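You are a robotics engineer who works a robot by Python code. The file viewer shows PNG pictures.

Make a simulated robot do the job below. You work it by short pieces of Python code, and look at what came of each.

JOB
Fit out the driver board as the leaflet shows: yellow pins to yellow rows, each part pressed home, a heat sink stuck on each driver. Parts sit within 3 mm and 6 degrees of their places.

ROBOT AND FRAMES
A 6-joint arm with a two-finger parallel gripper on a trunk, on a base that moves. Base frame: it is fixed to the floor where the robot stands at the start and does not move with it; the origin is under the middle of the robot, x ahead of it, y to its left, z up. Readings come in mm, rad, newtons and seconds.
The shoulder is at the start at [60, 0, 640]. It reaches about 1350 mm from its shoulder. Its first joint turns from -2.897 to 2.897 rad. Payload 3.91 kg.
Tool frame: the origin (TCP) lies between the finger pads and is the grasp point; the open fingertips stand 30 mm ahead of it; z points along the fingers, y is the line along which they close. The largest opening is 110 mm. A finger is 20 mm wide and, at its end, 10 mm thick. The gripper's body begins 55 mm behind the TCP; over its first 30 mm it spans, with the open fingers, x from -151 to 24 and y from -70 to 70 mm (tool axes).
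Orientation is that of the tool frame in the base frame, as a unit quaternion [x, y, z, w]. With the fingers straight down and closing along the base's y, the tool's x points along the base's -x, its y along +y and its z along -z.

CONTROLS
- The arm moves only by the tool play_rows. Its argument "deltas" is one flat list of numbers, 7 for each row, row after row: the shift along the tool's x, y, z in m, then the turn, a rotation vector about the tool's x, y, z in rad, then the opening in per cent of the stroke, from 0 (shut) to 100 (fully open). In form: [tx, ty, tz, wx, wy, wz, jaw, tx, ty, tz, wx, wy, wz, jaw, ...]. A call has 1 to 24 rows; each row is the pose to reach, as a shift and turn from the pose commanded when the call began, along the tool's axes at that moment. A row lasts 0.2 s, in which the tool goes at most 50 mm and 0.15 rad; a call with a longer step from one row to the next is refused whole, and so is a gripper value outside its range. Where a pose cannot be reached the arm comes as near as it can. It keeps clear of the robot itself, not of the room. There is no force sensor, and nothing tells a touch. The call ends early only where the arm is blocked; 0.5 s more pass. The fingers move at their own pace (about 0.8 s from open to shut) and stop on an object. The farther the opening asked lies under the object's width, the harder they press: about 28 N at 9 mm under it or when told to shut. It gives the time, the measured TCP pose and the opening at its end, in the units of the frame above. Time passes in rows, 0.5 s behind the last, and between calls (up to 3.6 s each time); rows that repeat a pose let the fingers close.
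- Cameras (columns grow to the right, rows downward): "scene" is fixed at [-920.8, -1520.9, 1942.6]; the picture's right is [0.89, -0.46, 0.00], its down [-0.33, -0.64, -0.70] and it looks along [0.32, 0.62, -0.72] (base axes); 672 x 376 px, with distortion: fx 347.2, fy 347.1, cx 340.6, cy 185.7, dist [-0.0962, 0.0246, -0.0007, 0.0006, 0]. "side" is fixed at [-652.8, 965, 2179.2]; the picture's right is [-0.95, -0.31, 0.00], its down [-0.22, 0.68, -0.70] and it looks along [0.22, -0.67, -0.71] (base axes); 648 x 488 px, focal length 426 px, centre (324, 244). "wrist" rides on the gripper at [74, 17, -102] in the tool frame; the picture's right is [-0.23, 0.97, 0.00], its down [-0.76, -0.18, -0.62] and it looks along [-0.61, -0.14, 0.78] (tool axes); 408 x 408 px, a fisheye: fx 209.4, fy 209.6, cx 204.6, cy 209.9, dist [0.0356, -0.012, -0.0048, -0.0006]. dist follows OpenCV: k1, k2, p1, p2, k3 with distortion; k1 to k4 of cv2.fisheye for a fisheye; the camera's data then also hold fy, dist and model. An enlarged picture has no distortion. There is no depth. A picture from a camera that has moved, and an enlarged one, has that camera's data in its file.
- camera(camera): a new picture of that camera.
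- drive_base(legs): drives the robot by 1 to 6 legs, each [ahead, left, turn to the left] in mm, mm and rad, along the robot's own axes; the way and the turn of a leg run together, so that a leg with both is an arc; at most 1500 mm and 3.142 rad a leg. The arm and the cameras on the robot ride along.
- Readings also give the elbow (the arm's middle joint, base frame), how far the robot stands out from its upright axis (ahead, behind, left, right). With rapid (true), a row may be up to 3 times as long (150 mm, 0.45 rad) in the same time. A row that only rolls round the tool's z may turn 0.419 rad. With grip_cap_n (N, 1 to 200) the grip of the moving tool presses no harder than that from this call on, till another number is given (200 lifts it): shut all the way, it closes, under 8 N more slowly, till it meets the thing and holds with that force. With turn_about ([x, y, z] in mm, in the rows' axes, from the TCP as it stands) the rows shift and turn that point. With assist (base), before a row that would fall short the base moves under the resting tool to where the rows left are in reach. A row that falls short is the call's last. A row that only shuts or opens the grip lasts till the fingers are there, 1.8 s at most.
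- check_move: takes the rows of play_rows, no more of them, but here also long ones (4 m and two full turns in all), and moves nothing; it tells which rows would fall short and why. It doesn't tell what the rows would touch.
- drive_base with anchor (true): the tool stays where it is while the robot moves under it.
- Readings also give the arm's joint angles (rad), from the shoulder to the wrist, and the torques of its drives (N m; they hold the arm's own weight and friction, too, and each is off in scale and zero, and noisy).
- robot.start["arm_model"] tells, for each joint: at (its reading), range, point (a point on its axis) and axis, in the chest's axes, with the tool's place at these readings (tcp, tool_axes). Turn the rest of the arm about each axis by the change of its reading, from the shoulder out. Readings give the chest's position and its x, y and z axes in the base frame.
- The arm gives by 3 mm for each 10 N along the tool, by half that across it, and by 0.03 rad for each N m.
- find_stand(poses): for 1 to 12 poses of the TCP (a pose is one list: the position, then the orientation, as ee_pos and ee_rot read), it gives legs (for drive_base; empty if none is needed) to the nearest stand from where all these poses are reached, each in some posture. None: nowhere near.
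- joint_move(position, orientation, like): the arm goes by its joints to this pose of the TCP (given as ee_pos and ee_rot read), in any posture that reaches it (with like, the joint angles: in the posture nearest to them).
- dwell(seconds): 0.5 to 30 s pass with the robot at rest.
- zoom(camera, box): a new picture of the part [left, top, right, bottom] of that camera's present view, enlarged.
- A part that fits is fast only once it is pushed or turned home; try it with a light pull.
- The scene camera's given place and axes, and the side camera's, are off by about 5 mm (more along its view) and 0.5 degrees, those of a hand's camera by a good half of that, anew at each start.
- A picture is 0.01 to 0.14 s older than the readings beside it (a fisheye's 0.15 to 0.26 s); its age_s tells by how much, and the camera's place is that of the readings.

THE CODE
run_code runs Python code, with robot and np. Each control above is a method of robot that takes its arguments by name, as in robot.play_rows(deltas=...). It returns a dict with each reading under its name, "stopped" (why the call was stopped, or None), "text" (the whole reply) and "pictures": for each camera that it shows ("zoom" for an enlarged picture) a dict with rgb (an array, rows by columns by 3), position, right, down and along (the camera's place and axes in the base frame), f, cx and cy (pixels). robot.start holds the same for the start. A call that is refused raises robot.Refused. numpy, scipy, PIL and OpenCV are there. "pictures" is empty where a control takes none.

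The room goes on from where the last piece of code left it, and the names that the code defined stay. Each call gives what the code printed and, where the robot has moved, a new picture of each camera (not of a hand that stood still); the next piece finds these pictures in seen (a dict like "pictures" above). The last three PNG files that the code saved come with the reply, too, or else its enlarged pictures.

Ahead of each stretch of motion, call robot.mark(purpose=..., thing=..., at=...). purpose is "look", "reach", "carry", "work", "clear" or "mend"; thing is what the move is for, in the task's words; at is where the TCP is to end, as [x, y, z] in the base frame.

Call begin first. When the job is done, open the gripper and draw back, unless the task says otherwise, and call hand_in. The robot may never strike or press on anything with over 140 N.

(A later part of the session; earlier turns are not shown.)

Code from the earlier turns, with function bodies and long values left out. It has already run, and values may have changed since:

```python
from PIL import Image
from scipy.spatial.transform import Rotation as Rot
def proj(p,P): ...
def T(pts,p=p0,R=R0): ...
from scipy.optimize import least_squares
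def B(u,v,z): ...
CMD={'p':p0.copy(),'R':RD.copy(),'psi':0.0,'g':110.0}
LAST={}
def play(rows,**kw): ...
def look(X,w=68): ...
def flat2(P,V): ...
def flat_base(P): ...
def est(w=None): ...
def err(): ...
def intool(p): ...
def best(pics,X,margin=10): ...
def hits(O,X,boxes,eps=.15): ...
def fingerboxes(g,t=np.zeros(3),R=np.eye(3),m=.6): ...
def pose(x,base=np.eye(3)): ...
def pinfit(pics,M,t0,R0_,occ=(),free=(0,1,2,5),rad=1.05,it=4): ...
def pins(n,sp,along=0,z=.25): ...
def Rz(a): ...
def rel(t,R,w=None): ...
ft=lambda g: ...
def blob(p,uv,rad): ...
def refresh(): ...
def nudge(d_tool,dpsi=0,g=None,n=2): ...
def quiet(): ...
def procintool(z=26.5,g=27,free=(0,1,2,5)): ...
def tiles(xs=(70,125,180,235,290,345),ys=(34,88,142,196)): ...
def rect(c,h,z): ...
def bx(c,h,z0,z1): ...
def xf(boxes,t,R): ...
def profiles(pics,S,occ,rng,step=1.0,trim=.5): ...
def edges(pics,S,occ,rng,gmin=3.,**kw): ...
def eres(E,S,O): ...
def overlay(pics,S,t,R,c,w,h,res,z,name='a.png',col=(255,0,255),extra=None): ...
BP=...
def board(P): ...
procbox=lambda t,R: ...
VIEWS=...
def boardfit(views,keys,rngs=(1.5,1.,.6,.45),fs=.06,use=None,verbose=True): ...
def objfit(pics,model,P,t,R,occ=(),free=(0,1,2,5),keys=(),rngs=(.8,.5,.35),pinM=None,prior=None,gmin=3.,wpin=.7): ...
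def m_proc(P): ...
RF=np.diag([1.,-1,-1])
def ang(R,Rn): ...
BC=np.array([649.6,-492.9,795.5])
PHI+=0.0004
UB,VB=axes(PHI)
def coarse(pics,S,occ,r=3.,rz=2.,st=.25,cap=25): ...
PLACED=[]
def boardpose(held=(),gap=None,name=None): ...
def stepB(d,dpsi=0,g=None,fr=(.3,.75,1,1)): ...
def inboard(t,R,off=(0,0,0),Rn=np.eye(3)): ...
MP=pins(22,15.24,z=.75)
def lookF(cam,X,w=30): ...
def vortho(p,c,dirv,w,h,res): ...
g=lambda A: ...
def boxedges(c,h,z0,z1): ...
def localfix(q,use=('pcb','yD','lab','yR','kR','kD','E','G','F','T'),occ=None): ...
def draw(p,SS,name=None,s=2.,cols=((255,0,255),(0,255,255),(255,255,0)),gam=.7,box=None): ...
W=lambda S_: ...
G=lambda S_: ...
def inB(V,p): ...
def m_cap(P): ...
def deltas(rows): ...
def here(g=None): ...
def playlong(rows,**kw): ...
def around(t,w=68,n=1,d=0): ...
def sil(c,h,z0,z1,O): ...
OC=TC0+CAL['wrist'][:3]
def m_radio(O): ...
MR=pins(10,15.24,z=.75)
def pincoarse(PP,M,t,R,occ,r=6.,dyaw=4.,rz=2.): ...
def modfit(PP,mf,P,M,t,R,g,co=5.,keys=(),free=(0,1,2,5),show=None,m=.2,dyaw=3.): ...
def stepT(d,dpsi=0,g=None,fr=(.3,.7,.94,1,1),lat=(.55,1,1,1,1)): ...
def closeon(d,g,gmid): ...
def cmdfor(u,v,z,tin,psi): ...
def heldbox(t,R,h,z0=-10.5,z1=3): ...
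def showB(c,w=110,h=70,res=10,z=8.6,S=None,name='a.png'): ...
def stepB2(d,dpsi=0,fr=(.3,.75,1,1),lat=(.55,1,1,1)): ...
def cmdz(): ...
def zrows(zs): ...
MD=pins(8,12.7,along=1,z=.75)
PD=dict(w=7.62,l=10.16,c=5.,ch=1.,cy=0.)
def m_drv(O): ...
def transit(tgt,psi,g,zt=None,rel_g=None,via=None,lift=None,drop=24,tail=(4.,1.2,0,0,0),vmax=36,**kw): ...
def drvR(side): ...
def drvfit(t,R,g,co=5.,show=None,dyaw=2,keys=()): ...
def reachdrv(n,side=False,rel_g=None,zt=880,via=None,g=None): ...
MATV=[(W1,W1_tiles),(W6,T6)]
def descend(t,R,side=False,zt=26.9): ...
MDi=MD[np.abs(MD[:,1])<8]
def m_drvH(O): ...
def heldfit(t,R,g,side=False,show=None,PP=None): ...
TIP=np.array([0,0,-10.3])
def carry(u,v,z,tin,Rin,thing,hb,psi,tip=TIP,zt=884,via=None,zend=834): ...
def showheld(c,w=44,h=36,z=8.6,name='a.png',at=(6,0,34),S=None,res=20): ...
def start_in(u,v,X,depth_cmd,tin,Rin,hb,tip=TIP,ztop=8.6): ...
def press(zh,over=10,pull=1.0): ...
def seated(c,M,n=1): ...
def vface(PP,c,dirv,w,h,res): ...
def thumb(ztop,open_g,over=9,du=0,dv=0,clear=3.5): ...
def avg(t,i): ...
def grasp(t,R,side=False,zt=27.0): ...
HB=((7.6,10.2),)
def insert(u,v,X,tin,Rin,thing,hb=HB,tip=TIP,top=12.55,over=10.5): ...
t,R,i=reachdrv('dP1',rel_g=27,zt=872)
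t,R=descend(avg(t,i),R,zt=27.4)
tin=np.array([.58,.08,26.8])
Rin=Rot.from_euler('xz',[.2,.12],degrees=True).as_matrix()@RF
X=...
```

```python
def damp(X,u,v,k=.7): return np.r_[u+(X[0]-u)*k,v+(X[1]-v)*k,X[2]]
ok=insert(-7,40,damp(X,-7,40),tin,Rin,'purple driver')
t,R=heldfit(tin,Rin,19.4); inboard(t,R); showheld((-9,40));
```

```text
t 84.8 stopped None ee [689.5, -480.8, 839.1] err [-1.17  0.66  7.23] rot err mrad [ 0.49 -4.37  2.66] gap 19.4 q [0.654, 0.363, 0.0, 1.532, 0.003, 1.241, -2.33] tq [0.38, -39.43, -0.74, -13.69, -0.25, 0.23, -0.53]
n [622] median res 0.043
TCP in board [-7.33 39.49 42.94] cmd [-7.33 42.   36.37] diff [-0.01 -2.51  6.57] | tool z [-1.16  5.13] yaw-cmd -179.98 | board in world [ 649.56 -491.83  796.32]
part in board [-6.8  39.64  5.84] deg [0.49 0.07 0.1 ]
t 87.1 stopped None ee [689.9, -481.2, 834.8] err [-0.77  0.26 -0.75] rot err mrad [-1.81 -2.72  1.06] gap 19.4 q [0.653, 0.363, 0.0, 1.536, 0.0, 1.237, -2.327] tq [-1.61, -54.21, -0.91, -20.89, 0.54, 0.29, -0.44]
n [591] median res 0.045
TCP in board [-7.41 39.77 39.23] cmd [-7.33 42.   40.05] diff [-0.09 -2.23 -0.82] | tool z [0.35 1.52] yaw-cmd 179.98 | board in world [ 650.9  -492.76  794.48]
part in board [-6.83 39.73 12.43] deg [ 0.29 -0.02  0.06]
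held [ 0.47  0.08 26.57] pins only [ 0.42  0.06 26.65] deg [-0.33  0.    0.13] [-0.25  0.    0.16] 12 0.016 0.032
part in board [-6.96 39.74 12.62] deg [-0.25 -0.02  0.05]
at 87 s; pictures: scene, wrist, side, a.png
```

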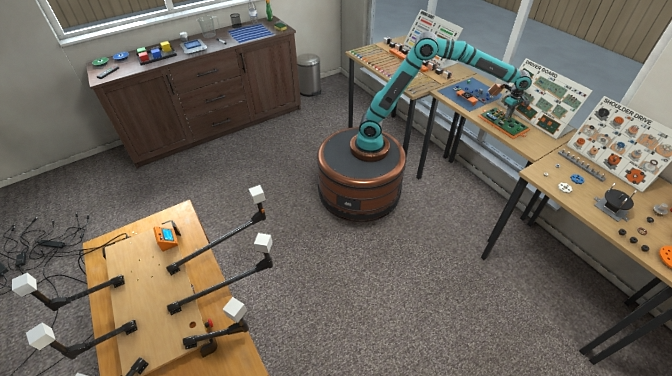

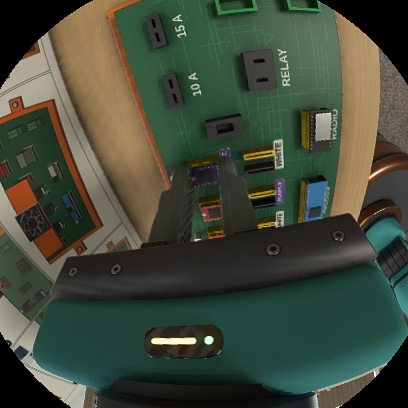

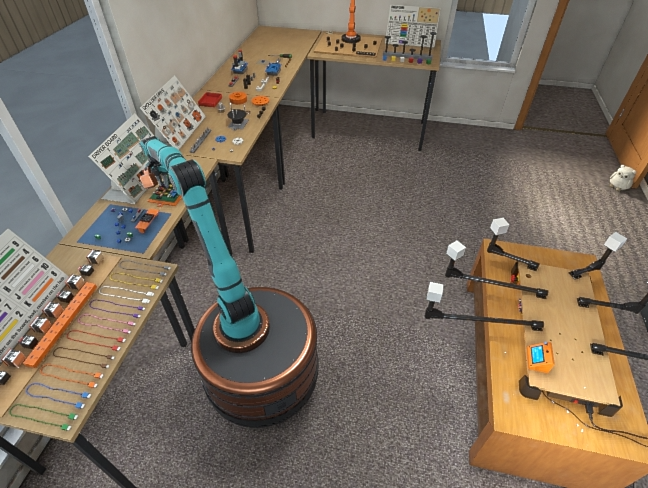

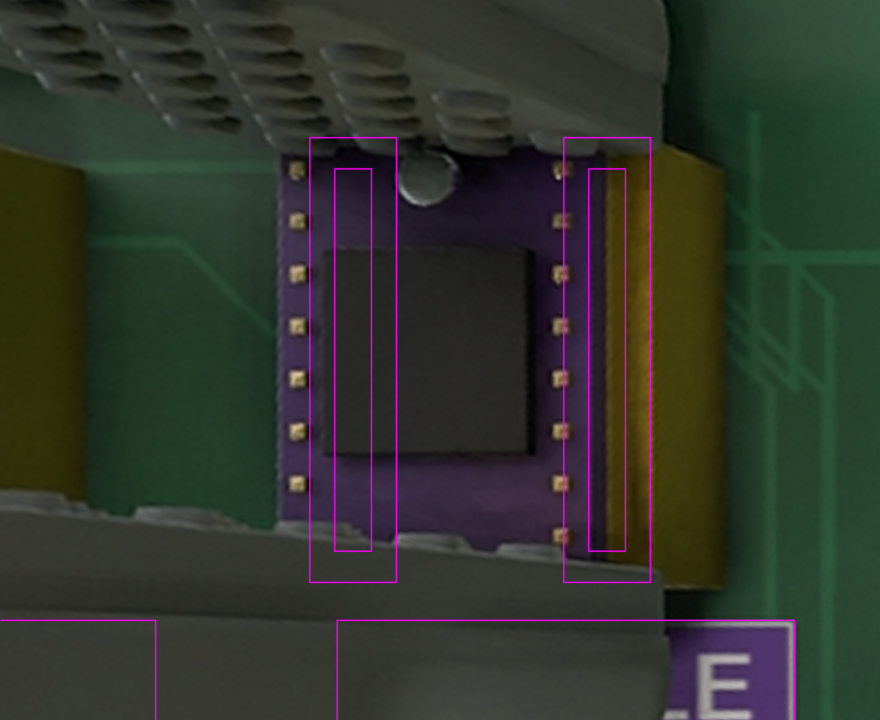

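```python
PLACED.append(bx((-7,40),(7.7,10.2),8.6,13.8))
t,R,i=reachdrv('dW1',rel_g=27,zt=878)
```

```text
rows 22 max step 32.9 mm 0.000 rad leaflet {'body': 79, 'box': 88, 'cam': 144, 'wrist': 118}
t 91.9 stopped None ee [630.3, -85.7, 832.9] err [-3.74  0.03  2.1 ] rot err mrad [-4.23 -1.09 -3.1 ] gap 28.2 q [0.15, 0.023, 0.0, 1.988, -0.003, 1.129, -1.82] tq [0.66, -28.4, -0.24, -17.89, -0.08, -0.07, -0.49]
in tool [-1.51 -1.98 40.75] pins only [-1.49 -2.03 41.01] deg [ 0.    0.   -0.28] 78 16 0.027 0.018
at 92 s; pictures: scene, wrist, side, a.png
```

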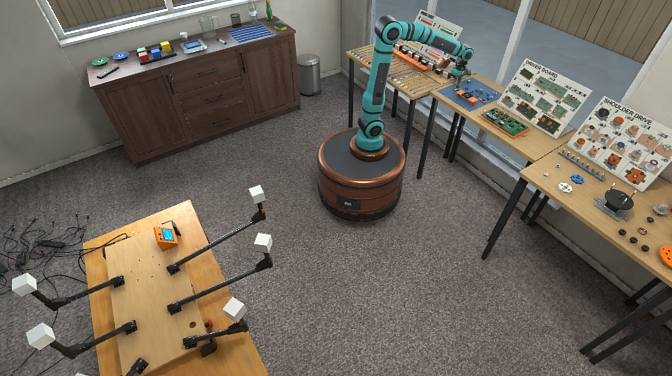

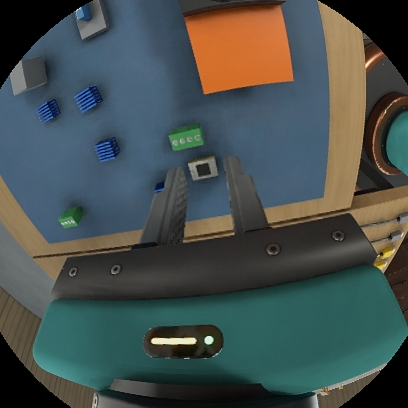

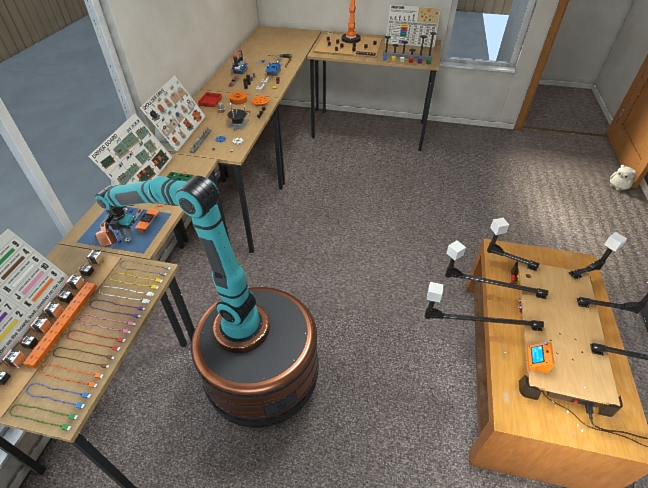

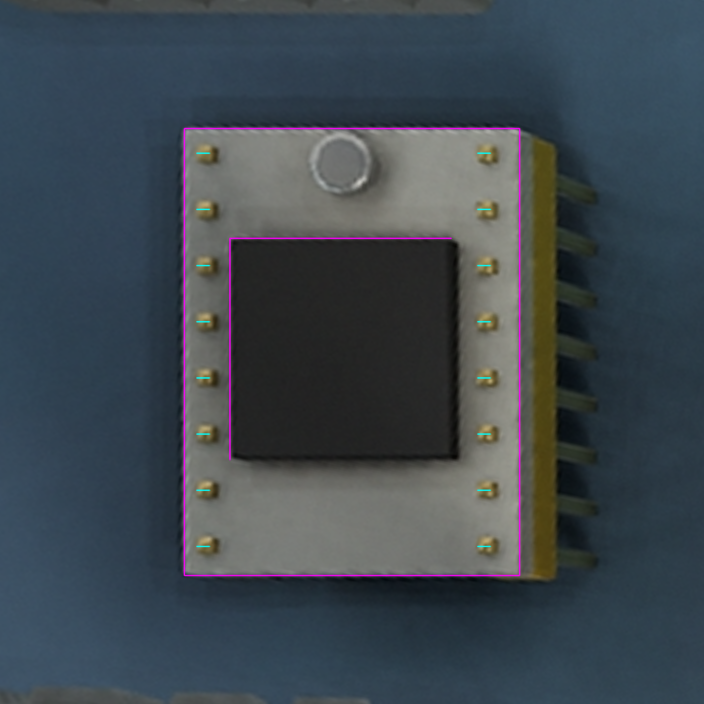

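```python
MATV.append((LAST['w'],tiles(xs=(34,88,142,196,250),ys=(34,88,142,196))))
t=avg(t,i); t[:2]*=.8
t,R=descend(t,R,zt=27.4)
tin,Rin=grasp(t,R,zt=27.4)
```

```text
t 93.2 stopped None ee [634.0, -83.2, 821.1] err [-1.51  1.17  3.84] rot err mrad [-4.61  0.32 -3.49] gap 28.2 q [0.143, 0.033, 0.0, 2.002, -0.003, 1.105, -1.815] tq [0.48, -28.73, -1.08, -18.55, -0.03, -0.25, -0.65]
in tool [ 1.33  0.49 27.68] pins only [ 1.45  0.49 27.74] deg [ 0.    0.   -0.33] 78 16 0.016 0.023
t 94.4 stopped None ee [633.6, -85.9, 819.7] err [-1.52 -1.49  2.44] rot err mrad [-2.26  1.49 -4.16] gap 19.2 q [0.145, 0.035, 0.0, 2.0, -0.003, 1.107, -1.817] tq [0.9, -29.16, -0.65, -18.38, -0.04, -0.06, -0.59]
held [ 1.47  0.4  24.82] pins only [ 0.65  0.12 26.44] deg [-0.37  0.    0.12] [0.52 0.   0.37] 12 0.032 0.03
at 94 s; pictures: scene, wrist, side, a.png
```

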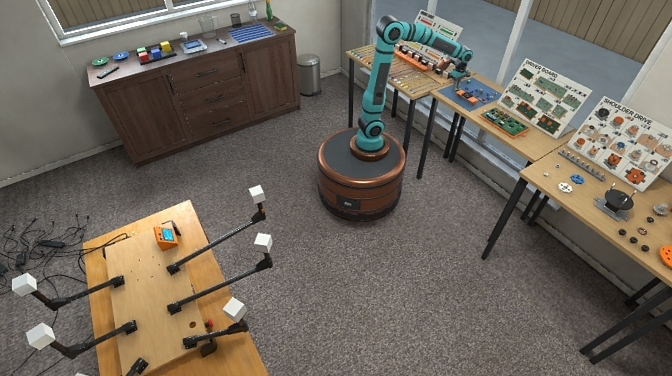

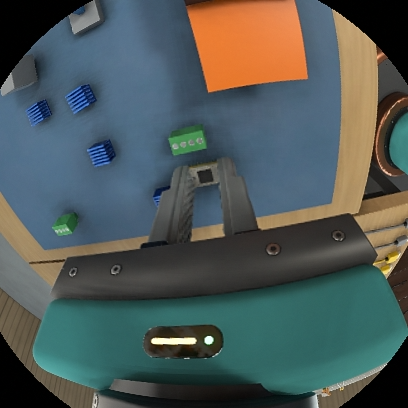

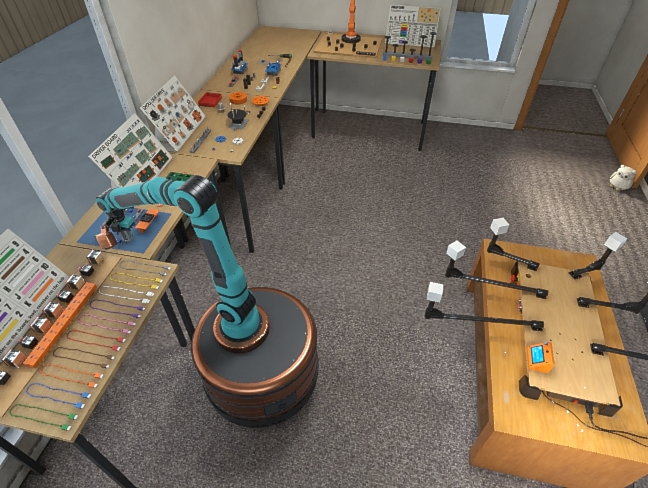

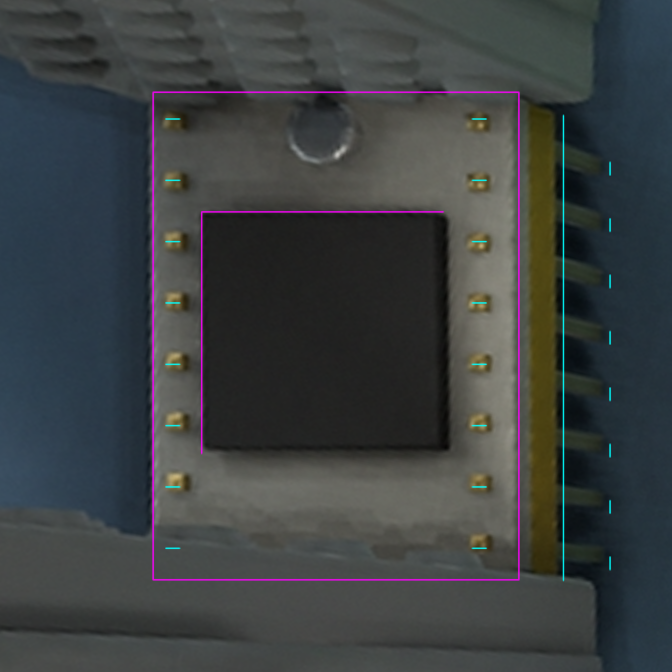

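```python
def heldfit(t,R,g,side=False,show=None,PP=None,free=(0,1,2,3,5)):
    PP=PP or around(t,56); occ=fingerboxes(g,m=.9); M=MD if side else MDi
    t,R=pincoarse(PP,M,np.array(t,float),R,occ,r=1.6,dyaw=0,rz=0)
    t,R,j=pinfit(PP,M,t,R,occ=occ,rad=.9,free=free); tp=t.copy(); D=j['D']; free=list(free)
    def un(y): x=np.zeros(6); x[free]=y; return tp+x[:3],Rot.from_rotvec(x[3:]).as_matrix()@R
    def f(y):
        tt,RR=un(y); X=M@RR.T+tt
        return np.r_[np.concatenate([(proj(PP[i],X[k])-b)/s for k,i,b,s in D])/.04,((tt+RR@[0,0,-1.8])[1]-.07)/.05]
    t,R2=un(least_squares(f,np.zeros(len(free)),loss='soft_l1').x); R=R2
    print('held',t,'pins only',tp,'deg',ang(R,drvR(side)),j['n'],round(j['rms'],3))
    tips=[(p+[.32,-.3,-11.05],p+[.32,.3,-11.05]) for p in MD[8:]]+[((7.62,-10,-3.9),(7.62,10,-3.9))] if not side else [(p+[-.3,-.32,-11.05],p+[.3,-.32,-11.05]) for p in MD[[0,8]]]
    if show: overlay(PP,m_drv(R.T@(OC-t))(PD)[0],t,R,(0,0),28,32,24,0,extra=[(p-[.3,0,0],p+[.3,0,0]) for p in MD]+tips)
    return t,R
tin,Rin=heldfit(np.array([.6,.1,26.5]),RF,19.2,show=1)
```

```text
held [ 0.63  0.14 26.39] pins only [ 0.7   0.17 26.26] deg [ 0.78 -0.    0.41] 12 0.032
at 94 s; pictures: a.png
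```

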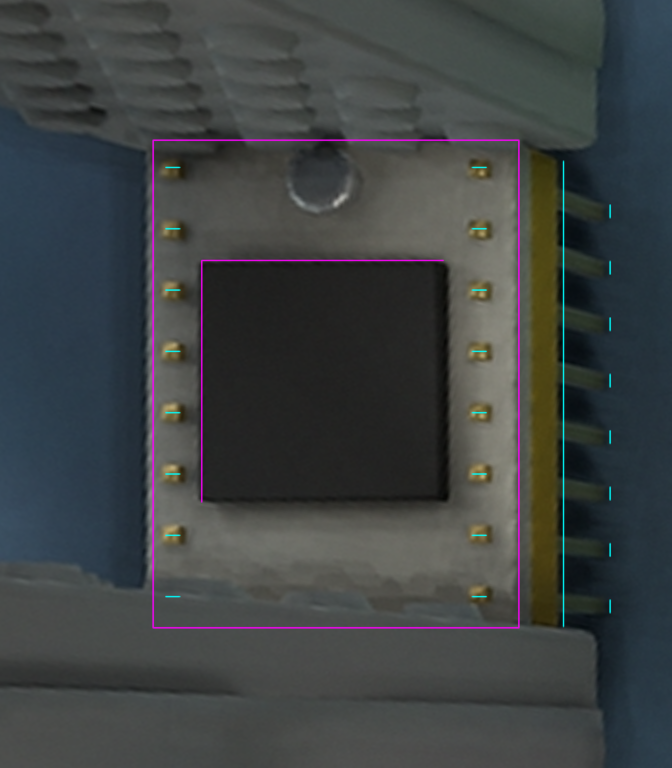

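```python
tin=np.array([.48,.1,26.3]); Rin=Rot.from_euler('xz',[.5,.3],degrees=True).as_matrix()@RF
X,a=carry(-7,0,8.6+5.5,tin,Rin,'white driver',HB,PHI+np.radians(90.3),zt=884); showheld((-9,0));
def seatedD(c):
    V=VIEWS['now']; t=V['t']+V['R']@np.r_[c,12.6]; PP=[intool(look(T(t,*est()),50))]
    t,R,j=pinfit(PP,MD,t,V['R'],occ=fingerboxes(LAST['r']['finger_gap'],m=1),free=(0,1,2,5),rad=.9); print(c,j['n'],round(j['rms'],3),end=' '); inboard(t,R); return PP
PPs=[]
for c in((-7,40),(-41,40),(-75,40)):
    try: PPs.append(seatedD(c))
    except Exception as e: print(c,e)
Image.fromarray(g(np.hstack([vface(P_,(u+7.62,40,8.6),np.array([0,1.,0]),28,20,18) for P_,u in zip(PPs,(-7,-41,-75))]))).save('b.png')
```

```text
rows 22 max step 31.4 mm 0.000 rad leaflet {'body': 118, 'box': 127, 'cam': 151, 'wrist': 157}
t 98.9 stopped None ee [649.3, -484.0, 847.2] err [-1.69  1.04  2.8 ] rot err mrad [-1.64  0.7  -2.96] gap 19.2 q [0.688, 0.312, 0.0, 1.59, -0.003, 1.236, -2.36] tq [1.72, -46.67, -0.87, -20.01, 0.06, -0.05, -0.6]
n [524] median res 0.037
TCP in board [-7.79 -0.17 49.96] cmd [-7.68  2.16 48.9 ] diff [-0.11 -2.33  1.07] | tool z [ 0.71 -3.  ] yaw-cmd 179.81 | board in world [ 650.16 -491.61  794.46]
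part in board [-7.29 -0.29 13.37] deg [ 0.33 -0.04 -0.19]
(-7, 40) 13 0.009 part in board [-7.08 39.82 12.3 ] deg [-0.    0.    0.07]
(-41, 40) need at least one array to concatenate
(-75, 40) need at least one array to concatenate
at 99 s; pictures: scene, wrist, side, a.png, b.png
```

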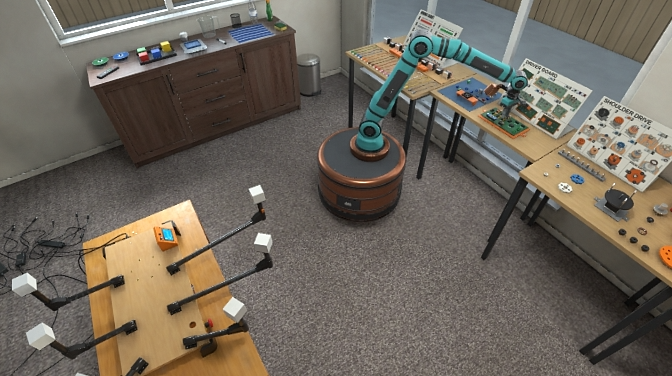

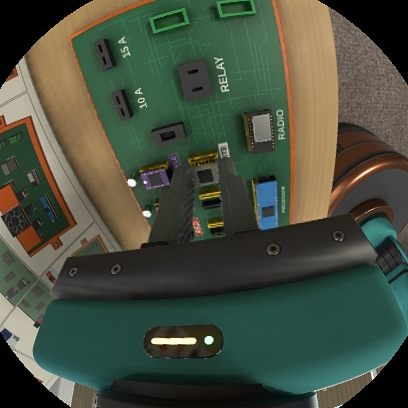

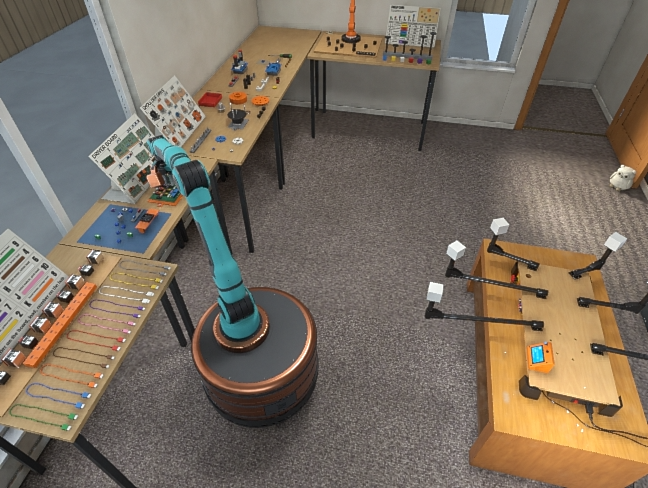

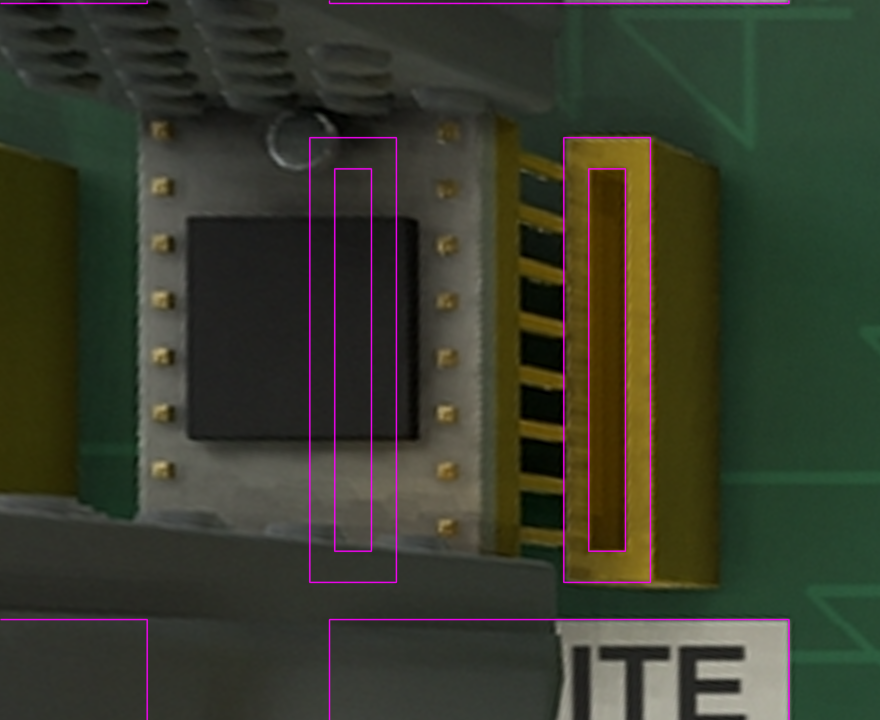

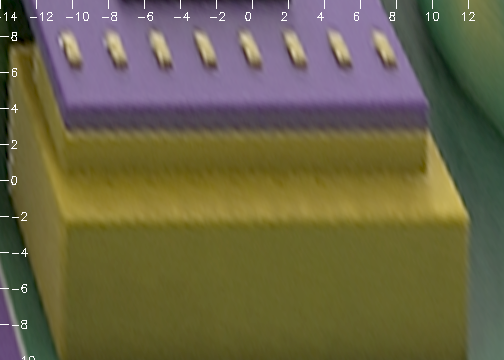

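```python
ok=insert(-7,0,damp(X,-7,0),tin,Rin,'white driver')
t,R=heldfit(tin,Rin,19.2); inboard(t,R); showheld((-9,0));
PPp=seated((-60,-45),MP,2); PPr=seated((12,-45),MR); P_=seatedD((-7,40))
Image.fromarray(g(np.vstack([vface(PPp,(-60,-45+8.89,8.6),np.array([1.,0,0]),70,16,18),vface(PPr,(12,-45+8.75,8.6),np.array([1.,0,0]),70,16,18)]))).save('b.png')
```

```text
t 100.6 stopped None ee [650.2, -484.1, 838.2] err [-1.01  1.12  6.07] rot err mrad [-1.1   0.24 -2.06] gap 19.2 q [0.688, 0.318, 0.0, 1.597, -0.002, 1.223, -2.36] tq [1.56, -36.75, -1.18, -14.22, -0.16, -0.42, -0.56]
n [466] median res 0.033
TCP in board [-7.73  0.42 43.08] cmd [-7.48  2.36 36.63] diff [-0.25 -1.95  6.44] | tool z [ 2.51 -1.82] yaw-cmd 179.81 | board in world [ 651.1  -491.75  794.87]
part in board [-7.16  0.34  6.48] deg [ 0.4  -0.14 -0.19]
t 102.7 stopped None ee [651.3, -485.2, 833.4] err [ 0.09  0.02 -1.65] rot err mrad [-0.27  2.25 -2.99] gap 19.2 q [0.688, 0.319, 0.0, 1.602, -0.002, 1.22, -2.36] tq [3.07, -49.67, -0.85, -20.96, -0.27, -0.56, -0.58]
n [433] median res 0.035
TCP in board [-7.49  0.57 38.69] cmd [-7.48  2.36 39.55] diff [-0.01 -1.79 -0.86] | tool z [ 0.22 -4.48] yaw-cmd 179.80 | board in world [ 651.31 -492.29  793.91]
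part in board [-7.    0.35 12.39] deg [ 0.24 -0.01 -0.2 ]
held [ 0.57  0.09 26.32] pins only [ 0.58  0.09 26.3 ] deg [0.3  0.   0.25] 12 0.015
part in board [-6.91  0.37 12.37] deg [ 0.04 -0.01 -0.15]
(-60, -45) 22 0.03 part in board [-59.94 -45.01  12.41] deg [-0.    0.    0.51]
(12, -45) 20 0.009 part in board [ 12.14 -44.97  12.57] deg [ 0.   -0.   -0.35]
(-7, 40) 12 0.01 part in board [-7.17 39.9  12.16] deg [-0.    0.    0.05]
at 103 s; pictures: scene, wrist, side, a.png, b.png
```

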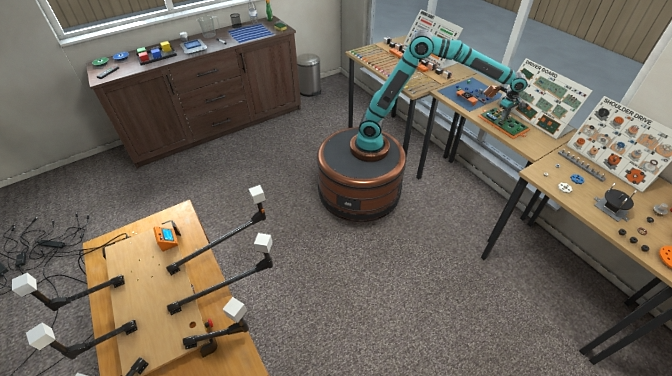

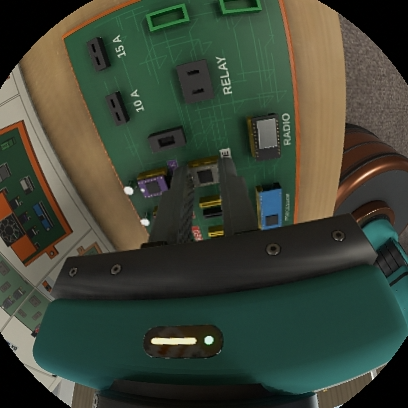

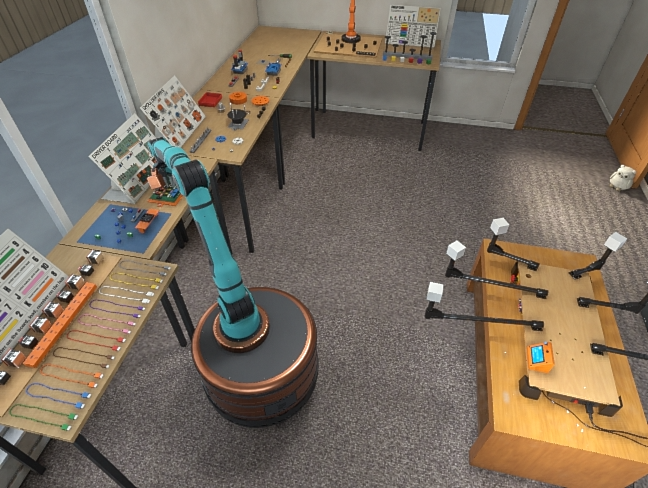

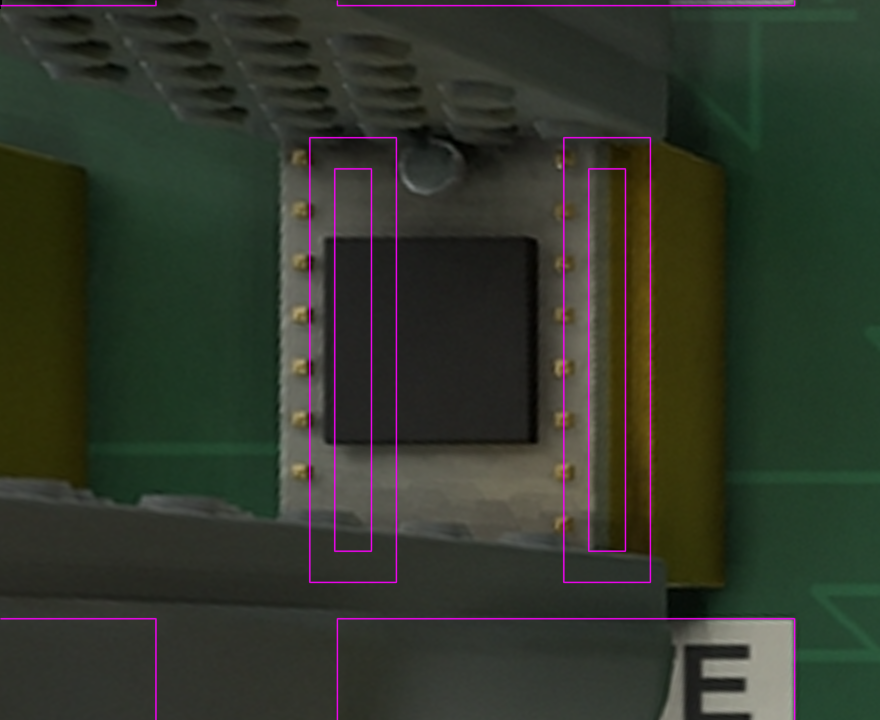

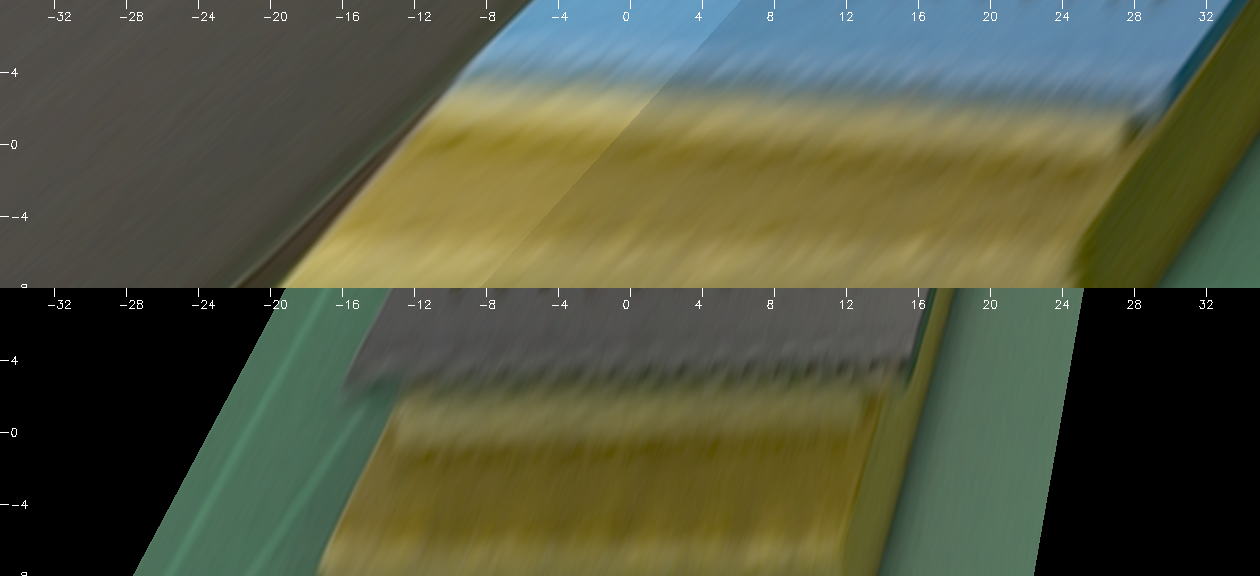

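```python
PLACED.append(bx((-7,0),(7.7,10.2),8.6,13.8))
MOFF=np.array([1.0,-1.8,0])
t,R,i=reachdrv('dP2',side=True,rel_g=27,zt=872,via=[(B(-225,70,872),PHI+np.radians(35),24)])
```

```text
rows 23 max step 29.9 mm 0.109 rad leaflet {'body': 15, 'box': 33, 'cam': 66, 'wrist': 17}
t 107.9 stopped None ee [829.8, -242.2, 832.4] err [-2.65  0.03  1.6 ] rot err mrad [-4.54  2.81  4.17] gap 25.4 q [0.304, 0.391, 0.0, 1.497, -0.002, 1.248, -0.517] tq [1.13, -51.84, -1.53, -19.39, -0.37, -0.25, -0.46]
in tool [ 0.31  1.94 39.85] pins only [-0.24  1.8  41.06] deg [0.   0.   0.48] 78 16 0.028 0.01
at 108 s; pictures: scene, wrist, side, a.png
```

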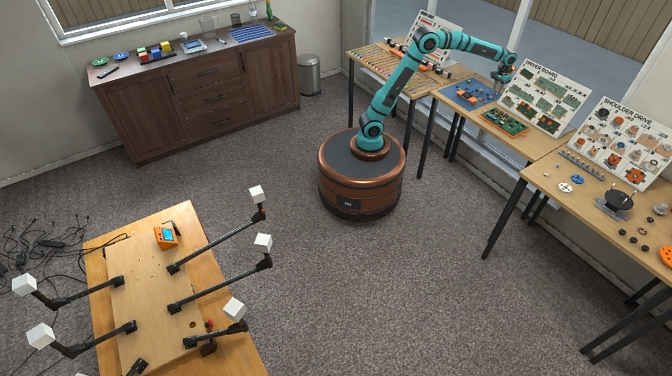

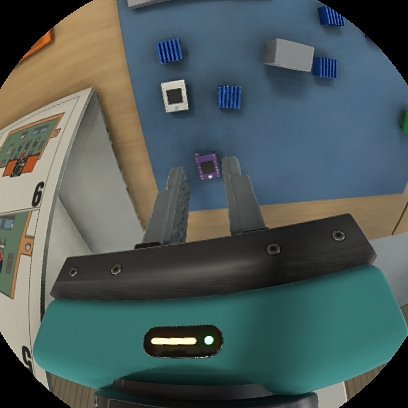

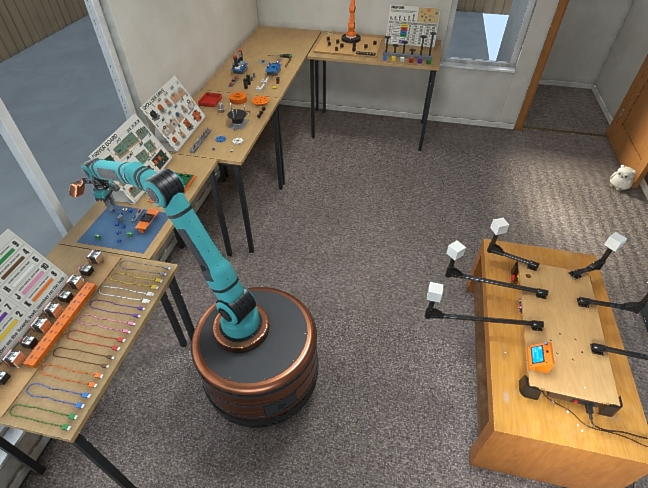

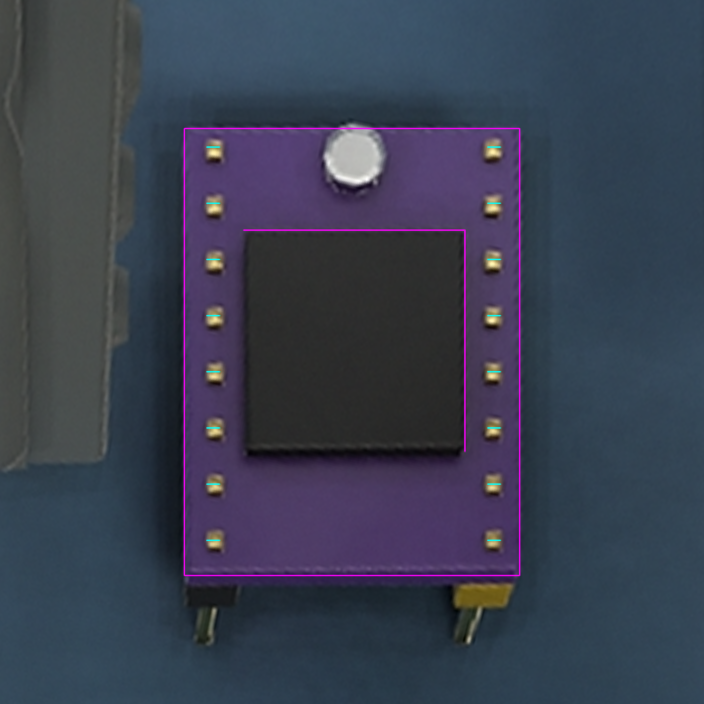

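```python
MATV.append((LAST['w'],tiles(xs=(142,196,250,304),ys=(34,88,142))))
def avg(t,i): return .1*t+.9*i['tp']
t=avg(t,i); t[:2]*=.75
t,R=descend(t,R,side=True,zt=27.5)
def grasp(t,R,side=False,zt=27.0):
    d=t-[0,0,zt]; assert np.abs(d).max()<2, d
    d=np.array([0,d[1]*.7 if abs(d[1])>.35 else 0,(d[2]-1 if d[2]>1.2 else d[2] if d[2]<-.3 else 0)]); w=15.24 if side else 20.32
    a=np.r_[CMD['p']+CMD['R']@d,CMD['psi'],0]; rows=np.array([a]*4); rows[:,4]=[w+4.2,w+1,w-2.5,w-10]
    r=play(rows); return heldfit(np.r_[t[0],0,zt-.7],drvR(side),r['finger_gap'],side,show=1)
tin,Rin=grasp(t,R,side=True,zt=27.5)
```

```text
t 109.2 stopped None ee [829.7, -240.5, 819.6] err [-2.61  0.37  2.24] rot err mrad [-5.91  2.37  2.57] gap 25.4 q [0.302, 0.396, 0.0, 1.517, -0.002, 1.225, -0.515] tq [1.41, -51.19, -1.2, -19.16, 0.0, -0.08, -0.64]
in tool [-0.03 -0.09 27.43] pins only [-0.06 -0.11 27.73] deg [0.   0.   0.55] 78 16 0.041 0.017
t 110.4 stopped None ee [830.1, -240.6, 819.8] err [-2.21  0.27  2.44] rot err mrad [-1.45  5.83 -5.47] gap 14.1 q [0.302, 0.398, 0.0, 1.513, 0.0, 1.23, -0.508] tq [1.24, -51.62, -0.58, -19.71, 0.01, -0.15, -0.49]
held [ 0.03  0.11 26.89] pins only [ 0.18  0.16 26.61] deg [ 0.76  0.   -0.08] 10 0.038
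at 110 s; pictures: scene, wrist, side, a.png
```

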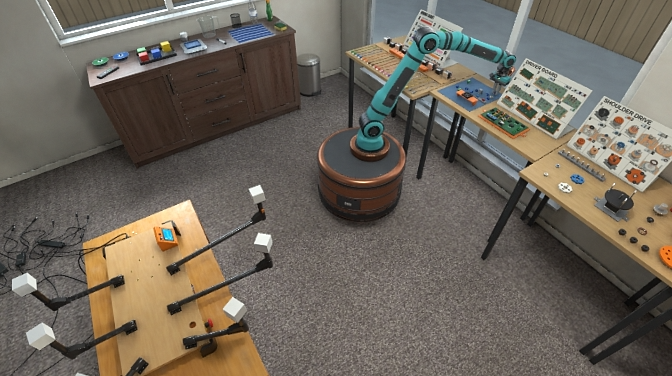

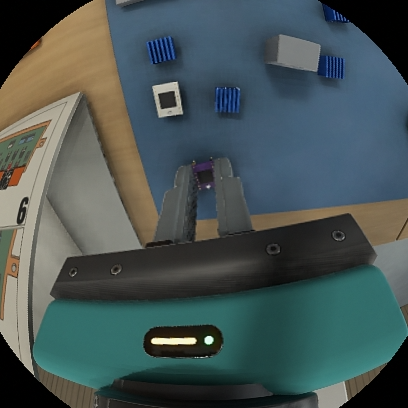

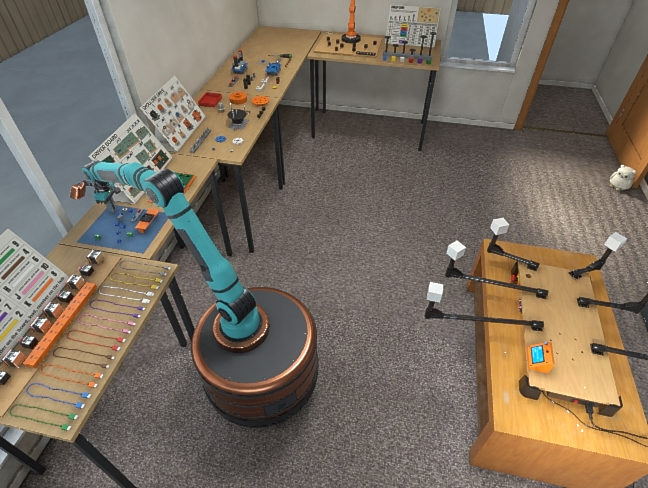

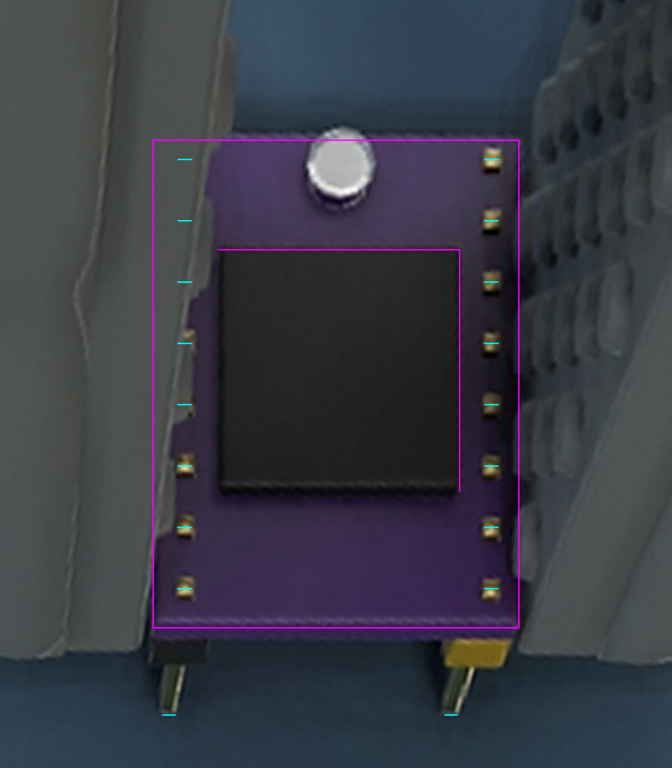

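```python
tin=np.array([0,.1,26.7]); Rin=Rot.from_euler('xz',[.5,-.05],degrees=True).as_matrix()@drvR(1)
X,a=carry(-41,0,8.6+5.5,tin,Rin,'purple driver',HB,PHI+np.radians(0),zt=874,via=[(B(-236,25,874),PHI+np.radians(4),CMD['g'])]); showheld((-41,2),40,44);
PPs=[]
for c in((-7,40),(-75,40),(-7,0)):
    try: PPs.append(seatedD(c))
    except Exception as e: print(c,e)
showheld((-41,2),40,44);
```

```text
rows 20 max step 31.8 mm 0.013 rad leaflet {'body': 16, 'box': 29, 'cam': 66, 'wrist': 18}
t 114.5 stopped None ee [645.5, -452.3, 846.9] err [-2.18 -0.6   2.1 ] rot err mrad [-1.22  2.63 -1.8 ] gap 14.1 q [0.658, 0.274, 0.0, 1.644, 0.0, 1.218, -0.754] tq [0.24, -44.72, -0.9, -19.2, -0.15, -0.32, -0.46]
n [720] median res 0.037
TCP in board [-39.77  -0.45  50.66] cmd [-41.19   2.15  49.3 ] diff [ 1.42 -2.6   1.36] | tool z [ 0.54 -0.84] yaw-cmd 179.79 | board in world [ 650.66 -491.76  795.01]
part in board [-39.76  -0.48  13.66] deg [-0.05 -0.53 -0.16]
(-7, 40) need at least one array to concatenate
(-75, 40) 8 0.055 part in board [-74.96  39.93  12.75] deg [-0.    0.    0.04]
(-7, 0) 12 0.006 part in board [-6.96  0.41 12.  ] deg [-0.    0.    0.07]
at 115 s; pictures: scene, wrist, side, a.png
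```

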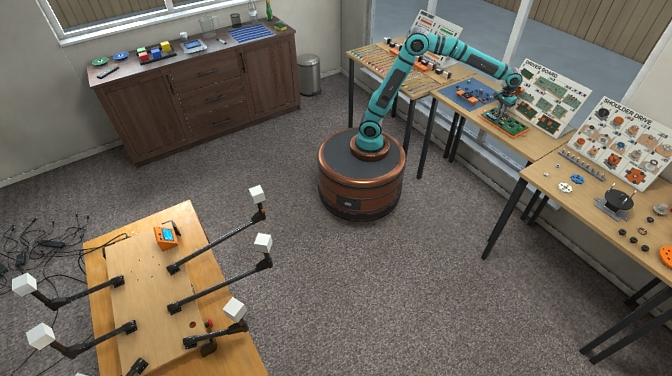

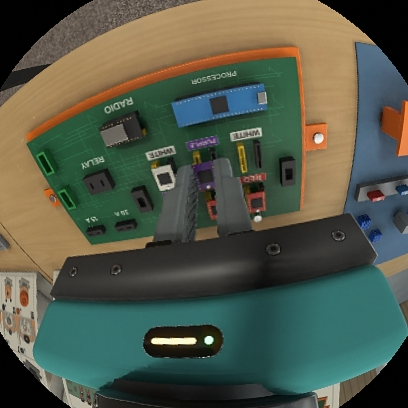

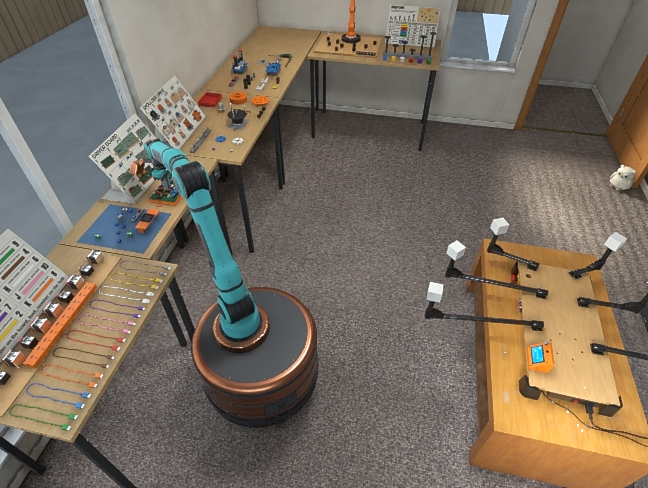

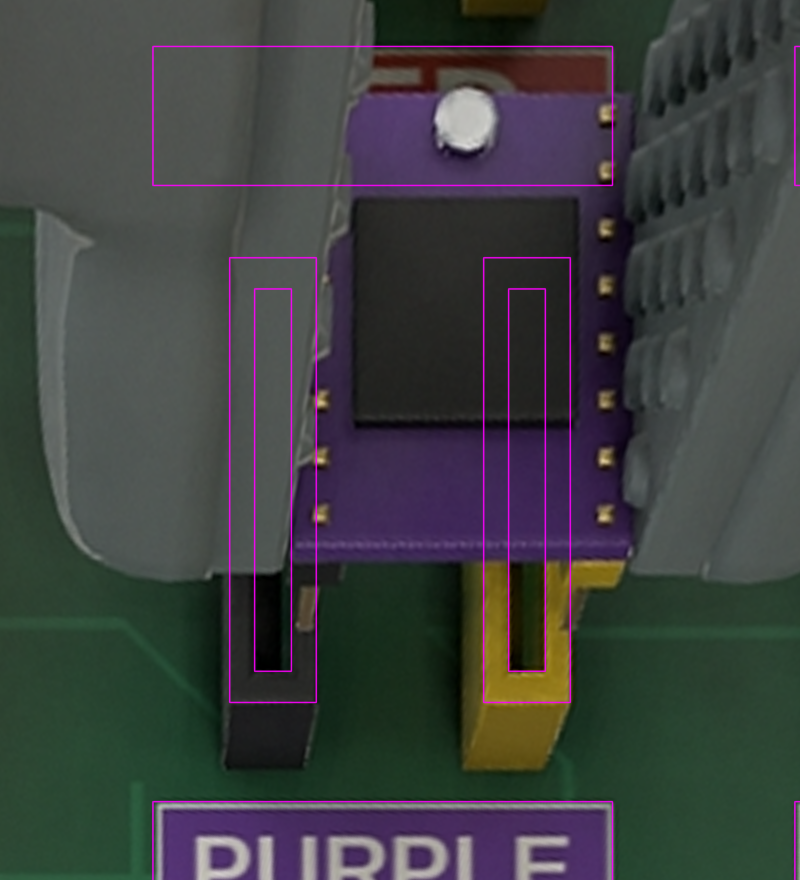

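```python
def fine(u,v,X,tin,Rin,hb=HB,tip=TIP,z=10.8,k=.6):
    d=np.array([u,v,z])-damp(X,u,v,k); r=play(stepB2(d,0,fr=(.3,.65,1,1,1),lat=(.5,1,1,1,1)))
    V=boardpose(heldbox(tin,Rin,*hb)); return inboard(tin,Rin,tip)
X,a=fine(-41,0,X,tin,Rin)
if np.hypot(X[0]+41,X[1])<.9:
    ok=insert(-41,0,damp(X,-41,0,.85),tin,Rin,'purple driver')
    t,R=heldfit(tin,Rin,14.1,side=True); inboard(t,R)
showheld((-41,2),40,44);
```

```text
t 115.7 stopped None ee [646.1, -449.1, 844.3] err [-1.79  1.83  2.36] rot err mrad [-2.87  0.94 -3.87] gap 14.1 q [0.656, 0.274, 0.0, 1.649, 0.0, 1.215, -0.752] tq [1.94, -44.37, -0.68, -18.03, -0.07, -0.12, -0.46]
n [718] median res 0.038
TCP in board [-41.26   0.18  48.46] cmd [-41.93   2.44  46.44] diff [ 0.68 -2.26  2.02] | tool z [ 0.05 -1.05] yaw-cmd 179.80 | board in world [ 650.15 -490.94  795.55]
part in board [-41.26   0.14  11.46] deg [-0.06 -0.5  -0.15]
t 117.4 stopped None ee [645.8, -450.6, 838.4] err [-1.99  0.57  6.83] rot err mrad [-6.36  1.48 -3.01] gap 14.1 q [0.656, 0.278, 0.0, 1.655, -0.002, 1.203, -0.752] tq [-0.42, -36.68, -1.16, -13.31, 0.26, 0.11, -0.54]
n [686] median res 0.041
TCP in board [-41.13  -0.22  43.02] cmd [-41.71   2.32  36.07] diff [ 0.58 -2.54  6.94] | tool z [ 3.68 -0.08] yaw-cmd 179.78 | board in world [ 650.06 -492.74  795.18]
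part in board [-41.    -0.23   6.02] deg [-0.01 -0.71 -0.17]
t 119.5 stopped None ee [645.4, -450.5, 833.5] err [-2.39  0.67 -1.95] rot err mrad [-3.13  2.52 -3.57] gap 14.1 q [0.656, 0.279, 0.0, 1.66, -0.002, 1.199, -0.75] tq [-1.17, -47.6, -1.08, -20.36, 0.53, -0.29, -0.6]
n [655] median res 0.041
TCP in board [-40.96  -0.15  39.07] cmd [-41.71   2.32  39.95] diff [ 0.75 -2.47 -0.88] | tool z [ 0.73 -3.56] yaw-cmd 179.77 | board in world [ 650.95 -492.35  795.9 ]
part in board [-41.04  -0.25  12.37] deg [-0.2  -0.54 -0.18]
held [-0.02  0.1  26.82] pins only [ 0.13  0.16 26.53] deg [-0.08 -0.   -0.1 ] 10 0.018
part in board [-41.04  -0.23  12.25] deg [-0.2   0.04 -0.12]
at 120 s; pictures: scene, wrist, side, a.png
```

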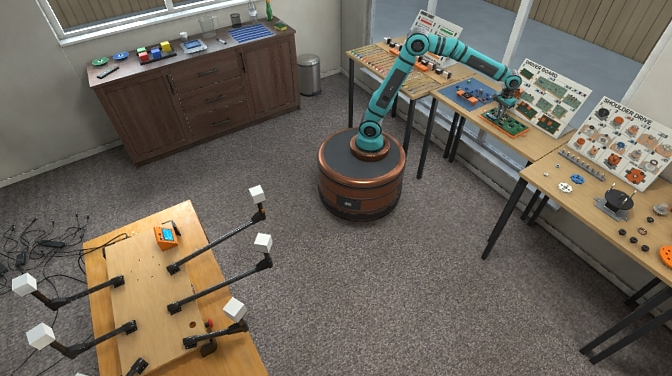

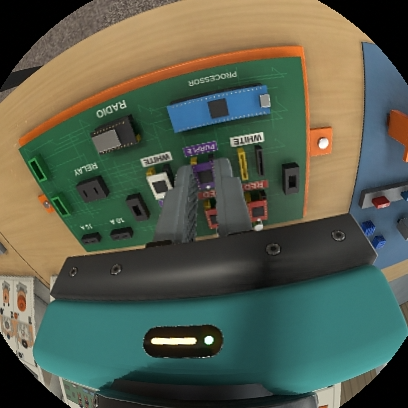

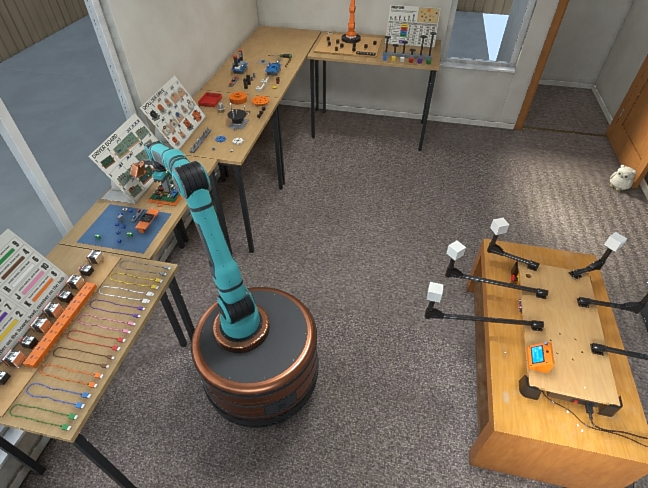

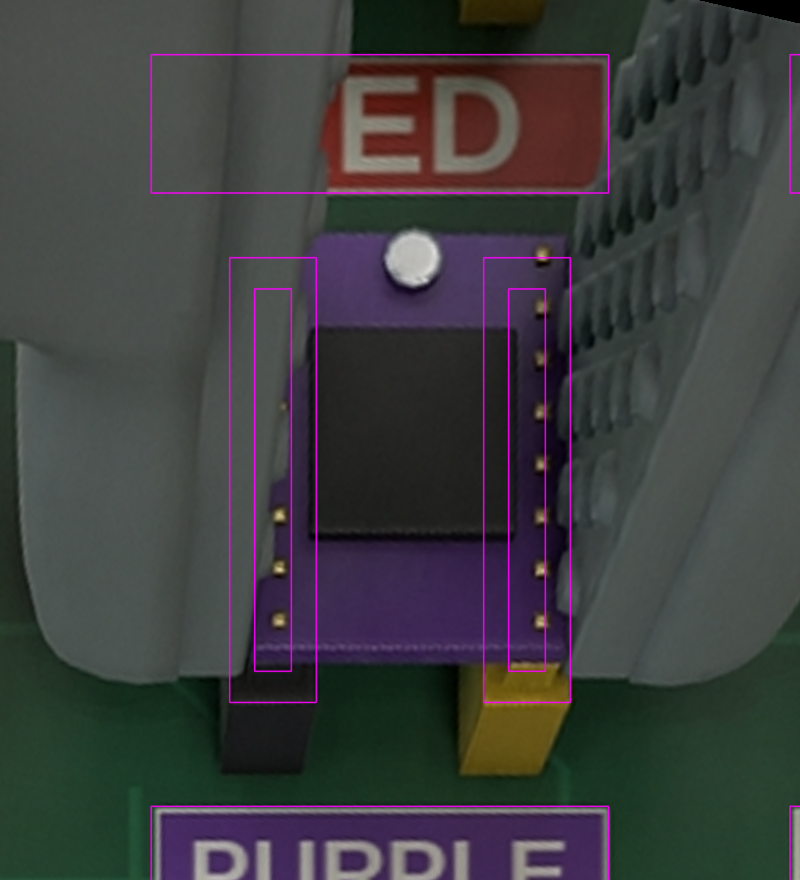

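```python
PLACED.append(bx((-41,0),(7.7,10.2),8.6,13.8))
def seated6(c,M,n=1,d=17):
    V=VIEWS['now']; t=V['t']+V['R']@np.r_[c,12.4]; PP=[intool(look(T(V['t']+V['R']@np.r_[c[0]+dd,c[1],12.6],*est()),60)) for dd in((0,) if n==1 else(-d,d))]
    for fr in((0,1,2,5),range(6)):
        t2,R,j=pinfit(PP,M,t,V['R'],occ=fingerboxes(LAST['r']['finger_gap'],m=1),free=fr,rad=.9); print(c,j['n'],round(j['rms'],3),end=' '); inboard(t2,R)
    return PP
PPp=seated6((-60,-45),MP,2); PPr=seated6((12,-45),MR); P_=seatedD((-7,0))
V=VIEWS['now']; print(-V['R'].T@(V['t']-OC))
qs=lookF('scene',B(-25,-45,BC[2]+10),36); qd=lookF('side',B(-40,-45,BC[2]+10),40)
Image.fromarray(g(np.vstack([vortho(qs,B(-25,-45-8.89,BC[2]+8.6),UB,120,22,12),vortho(qd,B(-25,-45-8.89,BC[2]+8.6),UB,120,22,12)]))).save('b.png')
overlay(PPp,board(BP)[0],V['t'],V['R'],(-60,-45),72,28,20,12.55);
```

```text
(-60, -45) 44 0.014 part in board [-59.85 -45.01  12.4 ] deg [-0.    0.    0.35]
(-60, -45) 44 0.013 part in board [-59.85 -45.01  12.4 ] deg [0.05 0.11 0.37]
(12, -45) 20 0.012 part in board [ 12.38 -44.98  12.21] deg [ 0.   -0.   -0.26]
(12, -45) 20 0.009 part in board [ 12.41 -44.97  12.15] deg [-0.13 -0.18 -0.3 ]
(-7, 0) 11 0.005 part in board [-6.96  0.38 12.  ] deg [-0.    0.    0.06]
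[-57.66 -71.01 141.37]
at 120 s; pictures: b.png, a.png
```

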